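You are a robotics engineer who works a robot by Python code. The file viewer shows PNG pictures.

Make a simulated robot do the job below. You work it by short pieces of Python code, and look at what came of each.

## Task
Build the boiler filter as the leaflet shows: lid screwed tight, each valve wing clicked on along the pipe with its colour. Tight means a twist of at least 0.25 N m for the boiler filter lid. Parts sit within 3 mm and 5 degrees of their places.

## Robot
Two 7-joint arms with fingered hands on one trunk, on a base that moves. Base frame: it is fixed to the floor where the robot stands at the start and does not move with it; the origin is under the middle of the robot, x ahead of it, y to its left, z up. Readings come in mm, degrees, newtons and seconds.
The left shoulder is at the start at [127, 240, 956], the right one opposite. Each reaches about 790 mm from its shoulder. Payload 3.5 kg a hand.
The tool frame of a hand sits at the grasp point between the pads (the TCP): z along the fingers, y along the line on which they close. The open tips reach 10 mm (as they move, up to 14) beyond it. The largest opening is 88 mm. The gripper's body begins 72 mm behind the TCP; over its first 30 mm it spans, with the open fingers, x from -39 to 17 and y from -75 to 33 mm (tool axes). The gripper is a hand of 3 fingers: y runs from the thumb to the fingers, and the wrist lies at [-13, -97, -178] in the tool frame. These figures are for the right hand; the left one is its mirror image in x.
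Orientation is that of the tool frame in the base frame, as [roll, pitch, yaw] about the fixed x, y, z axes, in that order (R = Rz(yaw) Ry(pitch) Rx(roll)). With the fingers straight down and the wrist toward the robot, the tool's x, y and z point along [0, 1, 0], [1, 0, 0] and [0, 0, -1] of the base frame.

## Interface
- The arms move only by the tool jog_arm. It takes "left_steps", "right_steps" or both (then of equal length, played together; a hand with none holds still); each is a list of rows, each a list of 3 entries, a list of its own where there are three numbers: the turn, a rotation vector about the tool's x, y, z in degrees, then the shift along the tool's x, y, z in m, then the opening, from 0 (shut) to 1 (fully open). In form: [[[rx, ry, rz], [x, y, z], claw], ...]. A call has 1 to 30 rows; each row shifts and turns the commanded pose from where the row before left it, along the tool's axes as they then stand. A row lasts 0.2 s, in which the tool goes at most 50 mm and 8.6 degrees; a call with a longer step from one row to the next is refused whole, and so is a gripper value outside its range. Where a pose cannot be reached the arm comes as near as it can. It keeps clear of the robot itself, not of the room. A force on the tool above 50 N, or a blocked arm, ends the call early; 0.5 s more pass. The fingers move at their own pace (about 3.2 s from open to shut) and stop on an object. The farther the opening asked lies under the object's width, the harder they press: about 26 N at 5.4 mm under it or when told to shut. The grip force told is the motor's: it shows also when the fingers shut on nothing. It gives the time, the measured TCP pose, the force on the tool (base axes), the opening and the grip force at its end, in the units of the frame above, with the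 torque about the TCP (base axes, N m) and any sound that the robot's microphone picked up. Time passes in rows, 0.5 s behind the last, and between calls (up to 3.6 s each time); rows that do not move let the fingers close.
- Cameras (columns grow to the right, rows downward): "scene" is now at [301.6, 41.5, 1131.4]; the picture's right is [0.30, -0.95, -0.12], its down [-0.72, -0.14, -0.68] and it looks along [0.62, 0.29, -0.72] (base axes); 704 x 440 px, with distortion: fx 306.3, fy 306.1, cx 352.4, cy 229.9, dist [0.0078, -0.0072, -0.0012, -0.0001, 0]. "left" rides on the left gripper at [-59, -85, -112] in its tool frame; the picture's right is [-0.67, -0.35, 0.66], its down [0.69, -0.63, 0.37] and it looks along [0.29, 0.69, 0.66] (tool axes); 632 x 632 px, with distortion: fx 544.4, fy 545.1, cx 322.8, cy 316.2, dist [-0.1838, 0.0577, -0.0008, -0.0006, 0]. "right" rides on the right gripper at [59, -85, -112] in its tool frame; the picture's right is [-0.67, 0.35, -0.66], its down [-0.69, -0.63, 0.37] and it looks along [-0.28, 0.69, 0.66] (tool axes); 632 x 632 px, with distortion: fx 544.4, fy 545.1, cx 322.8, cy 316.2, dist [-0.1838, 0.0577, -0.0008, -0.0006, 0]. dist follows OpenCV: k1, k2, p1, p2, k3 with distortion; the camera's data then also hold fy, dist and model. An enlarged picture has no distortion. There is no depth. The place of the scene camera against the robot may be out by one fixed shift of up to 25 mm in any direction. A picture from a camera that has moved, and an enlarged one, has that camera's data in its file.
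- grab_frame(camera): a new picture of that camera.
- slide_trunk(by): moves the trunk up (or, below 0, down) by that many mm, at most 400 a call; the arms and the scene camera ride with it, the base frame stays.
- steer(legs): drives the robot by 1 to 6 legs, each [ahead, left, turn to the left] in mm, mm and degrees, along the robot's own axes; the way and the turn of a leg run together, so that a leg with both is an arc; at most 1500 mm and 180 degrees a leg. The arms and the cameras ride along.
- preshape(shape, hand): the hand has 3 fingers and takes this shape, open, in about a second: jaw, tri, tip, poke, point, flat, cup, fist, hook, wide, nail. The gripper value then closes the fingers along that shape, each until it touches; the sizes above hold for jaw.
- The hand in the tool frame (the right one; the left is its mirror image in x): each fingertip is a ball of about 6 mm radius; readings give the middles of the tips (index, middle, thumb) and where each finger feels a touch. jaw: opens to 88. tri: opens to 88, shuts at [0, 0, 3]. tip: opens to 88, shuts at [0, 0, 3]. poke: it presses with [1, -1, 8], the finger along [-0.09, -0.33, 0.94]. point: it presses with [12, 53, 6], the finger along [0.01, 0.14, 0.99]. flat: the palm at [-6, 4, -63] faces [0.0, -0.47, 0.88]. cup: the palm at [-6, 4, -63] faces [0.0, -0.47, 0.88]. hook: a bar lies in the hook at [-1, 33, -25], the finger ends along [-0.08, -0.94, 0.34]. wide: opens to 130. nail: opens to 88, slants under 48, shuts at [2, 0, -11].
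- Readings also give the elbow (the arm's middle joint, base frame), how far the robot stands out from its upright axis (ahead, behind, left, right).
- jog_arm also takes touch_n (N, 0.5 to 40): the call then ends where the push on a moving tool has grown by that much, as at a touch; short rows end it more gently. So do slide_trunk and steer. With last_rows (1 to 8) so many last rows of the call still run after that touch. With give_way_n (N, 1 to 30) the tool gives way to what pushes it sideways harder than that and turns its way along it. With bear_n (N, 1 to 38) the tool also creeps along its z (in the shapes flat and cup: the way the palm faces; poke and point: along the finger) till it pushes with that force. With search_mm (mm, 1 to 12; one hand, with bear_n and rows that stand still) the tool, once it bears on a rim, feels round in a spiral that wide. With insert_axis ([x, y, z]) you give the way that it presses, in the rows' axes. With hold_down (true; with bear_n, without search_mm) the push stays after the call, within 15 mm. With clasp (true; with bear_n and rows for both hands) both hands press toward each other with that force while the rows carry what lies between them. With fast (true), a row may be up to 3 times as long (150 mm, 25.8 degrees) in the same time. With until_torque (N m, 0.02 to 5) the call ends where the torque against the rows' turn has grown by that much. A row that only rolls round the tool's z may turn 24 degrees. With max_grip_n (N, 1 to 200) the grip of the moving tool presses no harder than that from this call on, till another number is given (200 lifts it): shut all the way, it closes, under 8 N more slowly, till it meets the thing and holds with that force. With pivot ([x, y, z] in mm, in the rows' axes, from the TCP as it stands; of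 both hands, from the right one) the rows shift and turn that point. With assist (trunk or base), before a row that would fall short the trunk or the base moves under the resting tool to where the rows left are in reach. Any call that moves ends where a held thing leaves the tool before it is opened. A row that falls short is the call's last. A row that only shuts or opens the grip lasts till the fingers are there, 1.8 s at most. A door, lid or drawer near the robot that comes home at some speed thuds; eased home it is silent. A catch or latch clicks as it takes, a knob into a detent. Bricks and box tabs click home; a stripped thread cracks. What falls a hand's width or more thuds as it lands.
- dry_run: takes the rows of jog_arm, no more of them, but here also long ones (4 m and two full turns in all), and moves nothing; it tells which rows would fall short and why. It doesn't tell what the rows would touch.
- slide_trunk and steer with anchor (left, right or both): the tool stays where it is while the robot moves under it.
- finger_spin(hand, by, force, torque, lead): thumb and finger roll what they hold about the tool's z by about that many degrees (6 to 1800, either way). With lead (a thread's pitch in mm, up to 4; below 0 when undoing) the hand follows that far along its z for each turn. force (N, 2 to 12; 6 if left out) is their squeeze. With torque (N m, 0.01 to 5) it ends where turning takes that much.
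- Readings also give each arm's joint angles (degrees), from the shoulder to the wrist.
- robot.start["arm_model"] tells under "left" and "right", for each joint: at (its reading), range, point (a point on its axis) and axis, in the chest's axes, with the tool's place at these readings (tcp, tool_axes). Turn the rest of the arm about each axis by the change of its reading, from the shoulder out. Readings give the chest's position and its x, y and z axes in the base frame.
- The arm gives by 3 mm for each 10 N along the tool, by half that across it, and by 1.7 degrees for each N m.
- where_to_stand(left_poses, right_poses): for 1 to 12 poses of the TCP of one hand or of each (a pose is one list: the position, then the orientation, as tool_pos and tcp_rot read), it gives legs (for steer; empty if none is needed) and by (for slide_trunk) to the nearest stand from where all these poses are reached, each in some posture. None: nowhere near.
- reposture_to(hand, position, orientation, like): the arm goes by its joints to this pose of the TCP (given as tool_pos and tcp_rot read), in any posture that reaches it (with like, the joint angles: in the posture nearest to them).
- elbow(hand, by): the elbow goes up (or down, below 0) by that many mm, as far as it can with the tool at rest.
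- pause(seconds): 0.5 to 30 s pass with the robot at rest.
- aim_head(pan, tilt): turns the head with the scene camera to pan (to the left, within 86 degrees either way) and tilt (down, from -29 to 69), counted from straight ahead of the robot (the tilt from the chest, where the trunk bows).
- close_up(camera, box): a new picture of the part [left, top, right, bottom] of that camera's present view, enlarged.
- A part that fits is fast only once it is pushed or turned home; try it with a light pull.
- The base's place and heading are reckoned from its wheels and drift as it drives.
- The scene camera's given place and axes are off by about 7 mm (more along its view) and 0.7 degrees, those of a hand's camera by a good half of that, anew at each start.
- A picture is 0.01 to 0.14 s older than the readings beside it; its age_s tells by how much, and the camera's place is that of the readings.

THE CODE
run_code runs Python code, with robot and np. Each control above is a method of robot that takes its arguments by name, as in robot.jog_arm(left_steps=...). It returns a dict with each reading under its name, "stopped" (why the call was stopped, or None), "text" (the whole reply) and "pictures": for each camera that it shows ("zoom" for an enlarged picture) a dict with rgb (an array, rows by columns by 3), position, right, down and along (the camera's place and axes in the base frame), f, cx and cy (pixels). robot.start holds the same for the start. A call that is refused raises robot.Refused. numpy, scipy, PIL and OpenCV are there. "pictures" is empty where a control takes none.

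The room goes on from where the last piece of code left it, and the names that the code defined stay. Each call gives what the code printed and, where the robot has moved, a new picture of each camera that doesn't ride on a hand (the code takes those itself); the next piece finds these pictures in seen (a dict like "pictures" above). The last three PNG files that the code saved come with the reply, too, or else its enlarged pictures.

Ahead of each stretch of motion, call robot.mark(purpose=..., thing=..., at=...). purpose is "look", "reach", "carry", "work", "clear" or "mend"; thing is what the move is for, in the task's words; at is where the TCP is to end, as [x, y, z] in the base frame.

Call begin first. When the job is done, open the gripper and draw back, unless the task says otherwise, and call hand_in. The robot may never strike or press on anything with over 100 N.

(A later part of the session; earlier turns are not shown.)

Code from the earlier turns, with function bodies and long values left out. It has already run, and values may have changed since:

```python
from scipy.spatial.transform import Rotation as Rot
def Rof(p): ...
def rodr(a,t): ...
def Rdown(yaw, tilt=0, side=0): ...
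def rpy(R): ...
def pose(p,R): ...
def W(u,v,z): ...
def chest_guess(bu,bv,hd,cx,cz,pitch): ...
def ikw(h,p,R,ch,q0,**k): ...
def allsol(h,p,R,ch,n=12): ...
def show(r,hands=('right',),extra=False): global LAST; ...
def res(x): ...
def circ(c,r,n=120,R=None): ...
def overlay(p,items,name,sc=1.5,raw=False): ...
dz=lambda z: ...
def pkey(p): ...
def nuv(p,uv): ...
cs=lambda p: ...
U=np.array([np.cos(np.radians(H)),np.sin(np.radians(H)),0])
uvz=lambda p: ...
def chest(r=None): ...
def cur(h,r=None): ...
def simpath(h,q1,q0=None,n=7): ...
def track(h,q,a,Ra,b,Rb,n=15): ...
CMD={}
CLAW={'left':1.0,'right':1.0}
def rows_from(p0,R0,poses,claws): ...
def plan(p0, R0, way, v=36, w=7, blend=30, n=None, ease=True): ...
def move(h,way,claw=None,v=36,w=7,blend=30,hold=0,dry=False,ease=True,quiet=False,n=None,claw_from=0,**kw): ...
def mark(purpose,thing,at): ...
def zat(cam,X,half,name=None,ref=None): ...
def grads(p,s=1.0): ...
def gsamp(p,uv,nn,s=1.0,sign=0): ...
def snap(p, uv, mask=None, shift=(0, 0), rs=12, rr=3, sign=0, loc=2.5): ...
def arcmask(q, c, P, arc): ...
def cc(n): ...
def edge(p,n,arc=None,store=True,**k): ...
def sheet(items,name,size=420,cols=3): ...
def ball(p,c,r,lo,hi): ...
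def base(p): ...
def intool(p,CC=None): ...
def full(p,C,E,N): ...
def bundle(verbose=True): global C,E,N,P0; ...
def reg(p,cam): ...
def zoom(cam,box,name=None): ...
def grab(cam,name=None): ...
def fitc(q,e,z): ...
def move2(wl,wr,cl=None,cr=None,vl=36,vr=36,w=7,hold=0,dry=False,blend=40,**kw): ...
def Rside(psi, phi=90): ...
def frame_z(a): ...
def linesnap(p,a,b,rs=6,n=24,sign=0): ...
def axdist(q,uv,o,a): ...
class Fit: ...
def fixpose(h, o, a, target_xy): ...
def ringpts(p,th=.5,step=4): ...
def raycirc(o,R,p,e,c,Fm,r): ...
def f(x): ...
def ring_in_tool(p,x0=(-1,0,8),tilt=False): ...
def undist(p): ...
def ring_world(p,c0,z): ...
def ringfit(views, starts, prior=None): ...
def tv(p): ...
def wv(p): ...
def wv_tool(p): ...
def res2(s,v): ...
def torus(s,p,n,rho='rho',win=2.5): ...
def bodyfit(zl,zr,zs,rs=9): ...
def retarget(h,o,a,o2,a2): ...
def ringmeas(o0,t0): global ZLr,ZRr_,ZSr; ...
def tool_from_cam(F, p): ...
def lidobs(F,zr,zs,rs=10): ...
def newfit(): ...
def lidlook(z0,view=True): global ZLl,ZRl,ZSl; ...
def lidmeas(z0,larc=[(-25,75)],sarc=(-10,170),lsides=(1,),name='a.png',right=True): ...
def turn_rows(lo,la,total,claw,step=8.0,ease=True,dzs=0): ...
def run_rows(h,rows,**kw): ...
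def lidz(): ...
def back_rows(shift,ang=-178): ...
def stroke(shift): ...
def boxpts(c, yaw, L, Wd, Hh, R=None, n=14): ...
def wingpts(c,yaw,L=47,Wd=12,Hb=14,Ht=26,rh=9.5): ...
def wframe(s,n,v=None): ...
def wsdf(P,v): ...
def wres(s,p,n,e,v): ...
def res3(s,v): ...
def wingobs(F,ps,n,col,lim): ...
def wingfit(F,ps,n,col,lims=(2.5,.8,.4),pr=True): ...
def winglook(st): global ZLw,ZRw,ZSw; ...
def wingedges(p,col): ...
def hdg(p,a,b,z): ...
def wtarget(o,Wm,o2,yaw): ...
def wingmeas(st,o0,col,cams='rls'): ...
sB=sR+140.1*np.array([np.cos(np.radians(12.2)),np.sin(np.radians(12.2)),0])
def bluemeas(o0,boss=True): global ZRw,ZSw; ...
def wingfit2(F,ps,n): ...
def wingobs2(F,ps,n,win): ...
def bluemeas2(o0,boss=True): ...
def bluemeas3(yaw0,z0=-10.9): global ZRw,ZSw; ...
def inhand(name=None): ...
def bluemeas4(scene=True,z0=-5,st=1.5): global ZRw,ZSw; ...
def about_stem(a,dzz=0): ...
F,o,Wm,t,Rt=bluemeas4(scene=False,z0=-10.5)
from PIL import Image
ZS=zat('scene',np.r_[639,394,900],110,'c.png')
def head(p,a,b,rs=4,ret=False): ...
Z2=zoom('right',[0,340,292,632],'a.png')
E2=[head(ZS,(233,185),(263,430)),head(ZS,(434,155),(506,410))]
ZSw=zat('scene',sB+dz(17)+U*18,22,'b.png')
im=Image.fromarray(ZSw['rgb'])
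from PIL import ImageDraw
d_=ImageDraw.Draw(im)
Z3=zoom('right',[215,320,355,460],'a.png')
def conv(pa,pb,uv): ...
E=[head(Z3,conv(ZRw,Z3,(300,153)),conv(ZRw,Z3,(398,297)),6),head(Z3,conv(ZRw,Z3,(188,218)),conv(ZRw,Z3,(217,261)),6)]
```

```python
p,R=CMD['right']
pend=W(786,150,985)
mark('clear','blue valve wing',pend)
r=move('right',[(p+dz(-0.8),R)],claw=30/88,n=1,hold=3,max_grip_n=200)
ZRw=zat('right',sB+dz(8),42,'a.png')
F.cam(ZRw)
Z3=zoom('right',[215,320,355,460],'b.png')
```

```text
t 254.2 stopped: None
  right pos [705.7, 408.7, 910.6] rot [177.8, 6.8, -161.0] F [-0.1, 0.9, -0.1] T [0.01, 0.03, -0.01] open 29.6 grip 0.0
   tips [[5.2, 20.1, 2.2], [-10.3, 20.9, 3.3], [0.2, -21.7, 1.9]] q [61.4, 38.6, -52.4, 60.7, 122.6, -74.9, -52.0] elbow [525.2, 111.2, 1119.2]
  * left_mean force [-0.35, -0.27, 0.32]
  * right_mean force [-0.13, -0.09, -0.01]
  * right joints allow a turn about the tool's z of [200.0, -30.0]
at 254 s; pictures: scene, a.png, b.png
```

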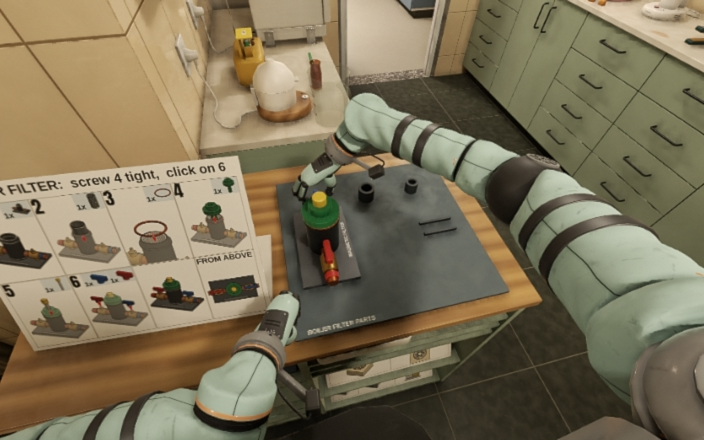

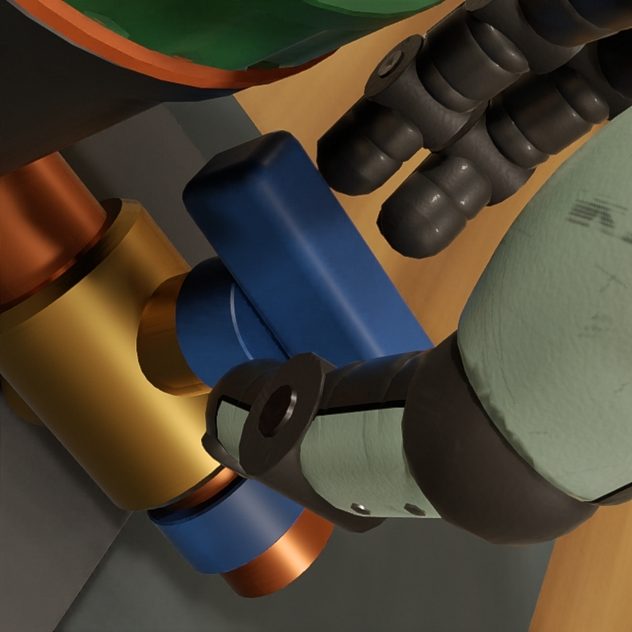

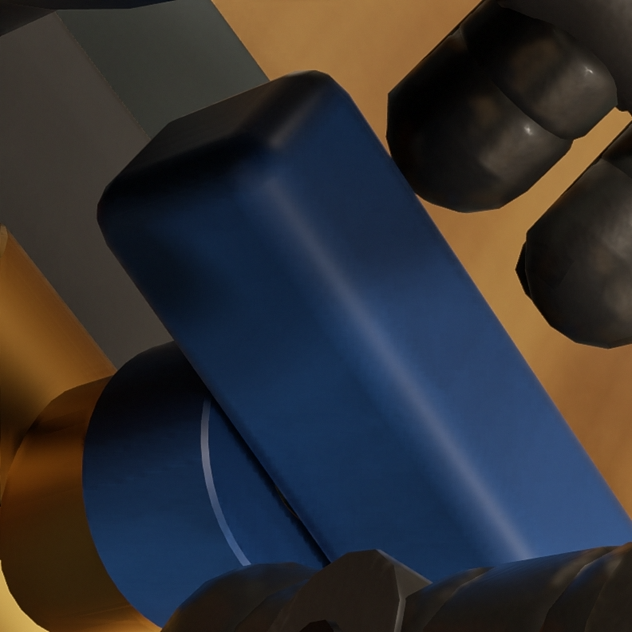

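```python
Z2=zoom('right',[0,340,292,632],None)
E=[head(Z3,(352,102),(625,508),6),head(Z3,(112,246),(172,335),6)]
E2=[head(Z2,(345,204),(455,326),6),head(Z2,(470,354),(292,622),6)]
sheet([(Z3,E),(Z2,E2)],'c.png',600,2)
p,R=CMD['right']; print(uvz(p))
Rend=Rot.from_euler('xyz',[178,0,165],degrees=True).as_matrix()
way=[(p+dz(35)+U*7,R),(W(786,165,955),Rot.from_euler('xyz',[178,4,-172],degrees=True).as_matrix()),(W(740,60,975),Rend)]
move('right',way,claw=1,dry=True)
```

```text
9.39 len 59.1 rms 0.0 20
9.33 len 10.9 rms 0.0 20
12.2 len 33.0 rms 0.0 20
12.16 len 51.2 rms 0.0 20
[778.29 244.07 908.96]
9 every row is in reach
right fingertips at the last pose, as now bent (base frame): [[709.0, 241.0, 973.0], [724.0, 238.0, 973.0], [704.0, 199.0, 973.0]]
at 254 s; pictures: scene, c.png
```

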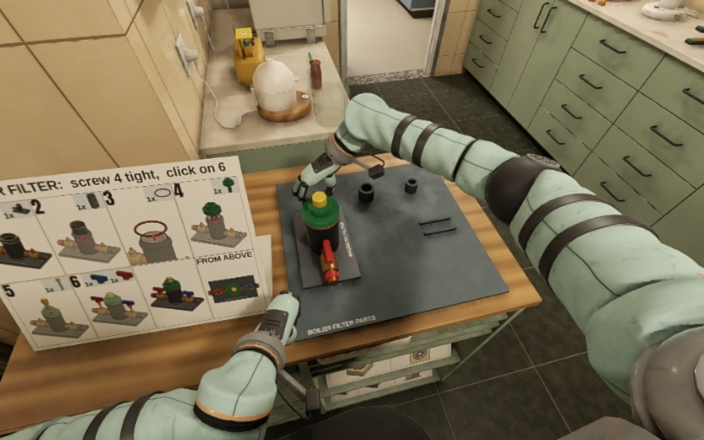

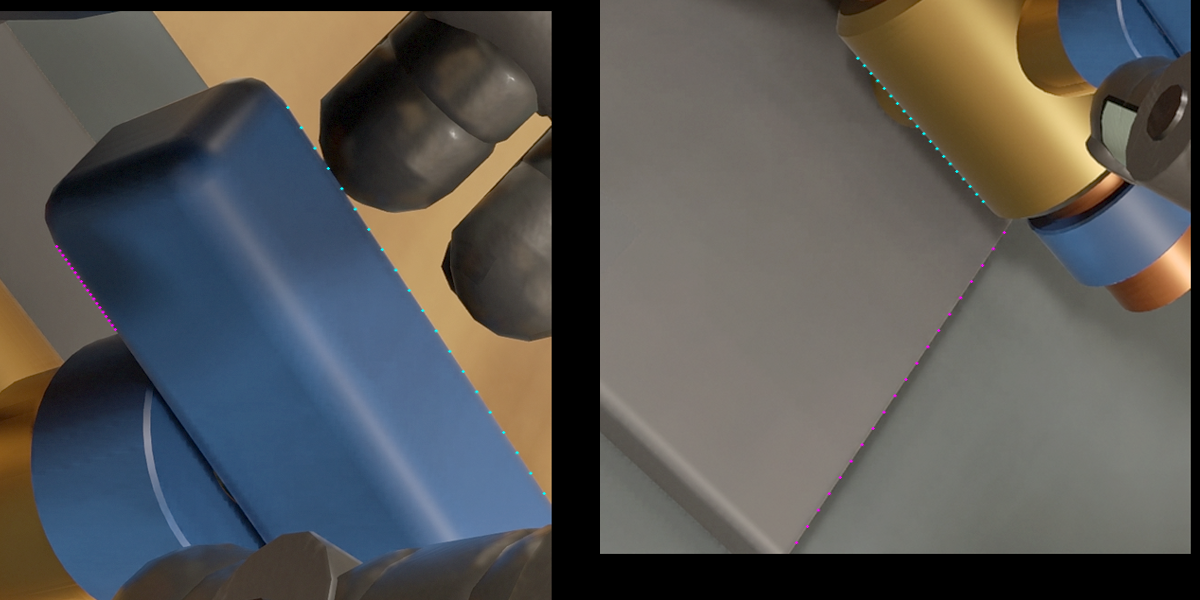

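```python
mark('clear','blue valve wing',way[-1][0])
r=move('right',way,claw=1,claw_from=2,v=28,blend=14)
mark('clear','boiler filter',cur('left')[0])
r2=robot.preshape(shape='jaw',hand='left'); CLAW['left']=1; show(r2,('left','right'))
zat('scene',np.r_[639,394,905],125,'a.png'); grab('right','b.png'); _=grab('left','c.png')
```

```text
t 257.0 stopped: None
  right pos [709.8, 218.0, 975.9] rot [177.8, 0.1, 165.2] F [0.7, 0.0, 0.5] T [-0.03, 0.04, -0.01] open 81.4 grip 0.1
   tips [[5.2, 50.1, 2.1], [-9.6, 49.2, 3.8], [0.2, -49.5, 0.9]] q [48.9, 73.6, -47.8, 88.3, 124.5, -62.0, -25.6] elbow [464.5, -56.0, 1181.4]
  * right joints allow a turn about the tool's z of [130.0, -90.0]
t 257.9 stopped: None
  left pos [447.8, 427.6, 902.8] rot [158.7, 0.0, 82.7] F [-0.3, 0.1, -0.3] T [-0.01, -0.01, 0.03] open 78.2 grip 0.0
   tips [[-4.6, 45.0, 3.4], [8.6, 42.5, 3.1], [0.3, -46.0, 1.8]] q [39.4, 26.7, -76.5, 126.8, 15.0, -97.2, 99.4] elbow [222.1, 734.6, 994.6]
  right pos [708.4, 218.9, 975.4] rot [177.8, 0.1, 165.2] F [-0.1, 1.1, -0.5] T [0.01, 0.02, 0.03] open 81.4 grip 0.0
   tips [[5.2, 50.1, 2.1], [-9.6, 49.2, 3.8], [0.2, -49.5, 0.9]] q [49.0, 73.6, -47.9, 88.4, 124.4, -62.0, -25.5] elbow [464.5, -56.0, 1181.4]
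at 259 s; pictures: scene, a.png, b.png, c.png
```

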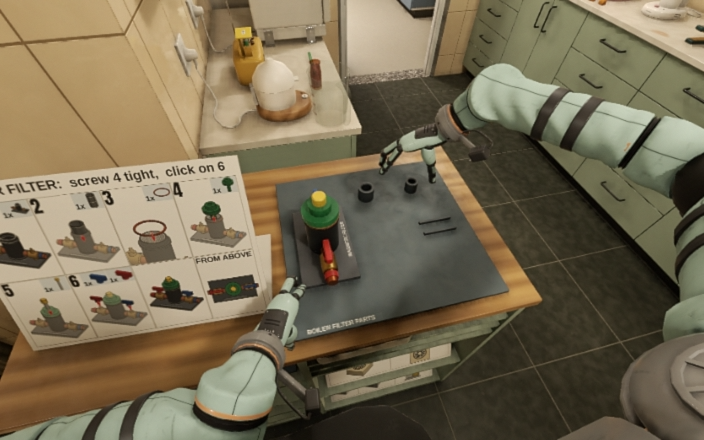

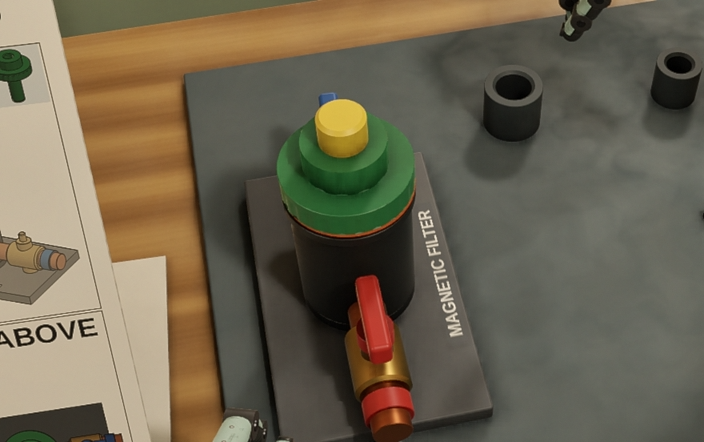

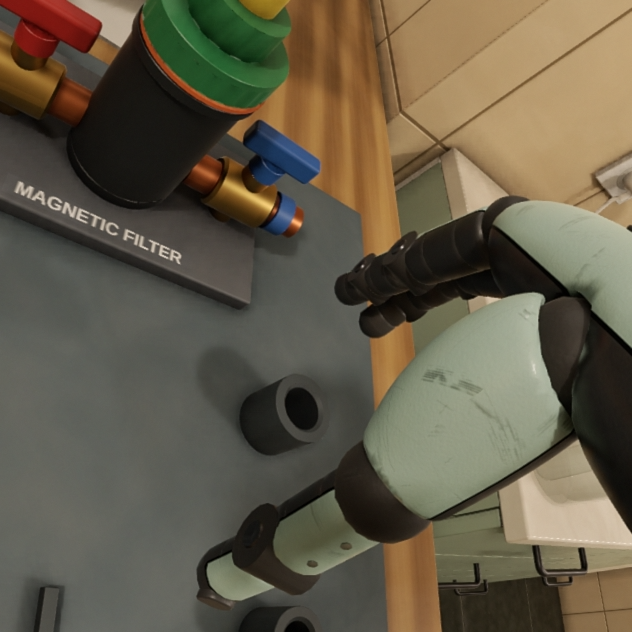

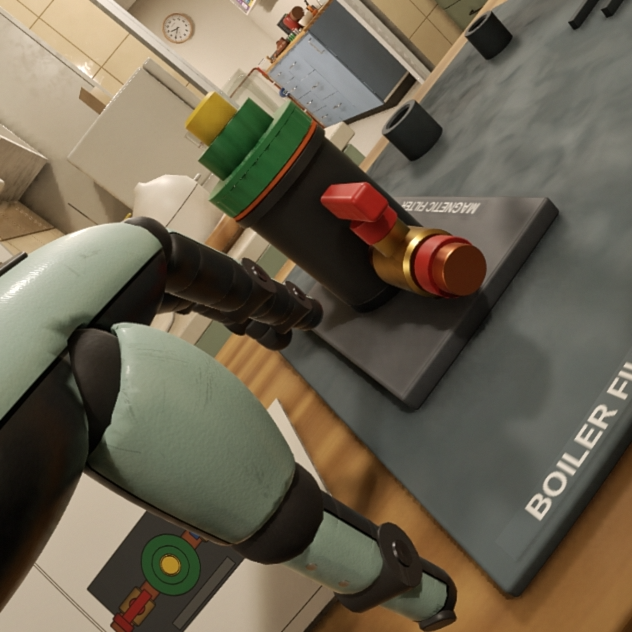

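```python
za=zoom('right',[0,0,330,330],'a.png'); zb=zoom('left',[170,40,500,370],'b.png'); zc=zoom('scene',[0,150,320,355],'c.png')
```

```text
at 261 s; pictures: a.png, b.png, c.png
```

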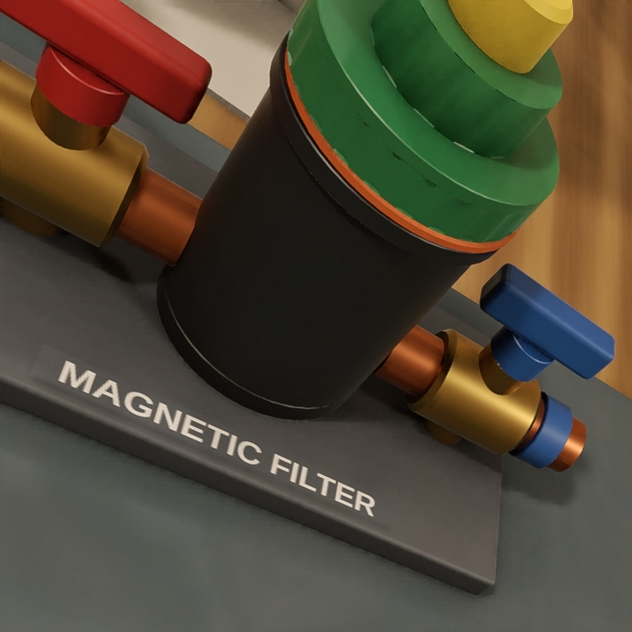

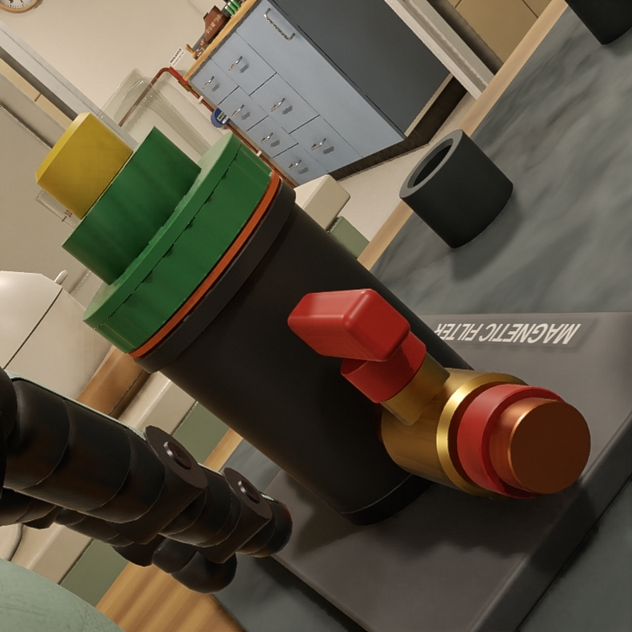

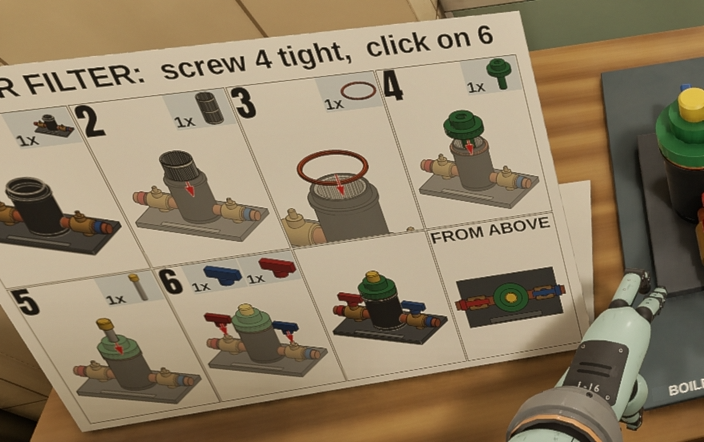

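Request:
hand_in()

```text
Handed in.
```

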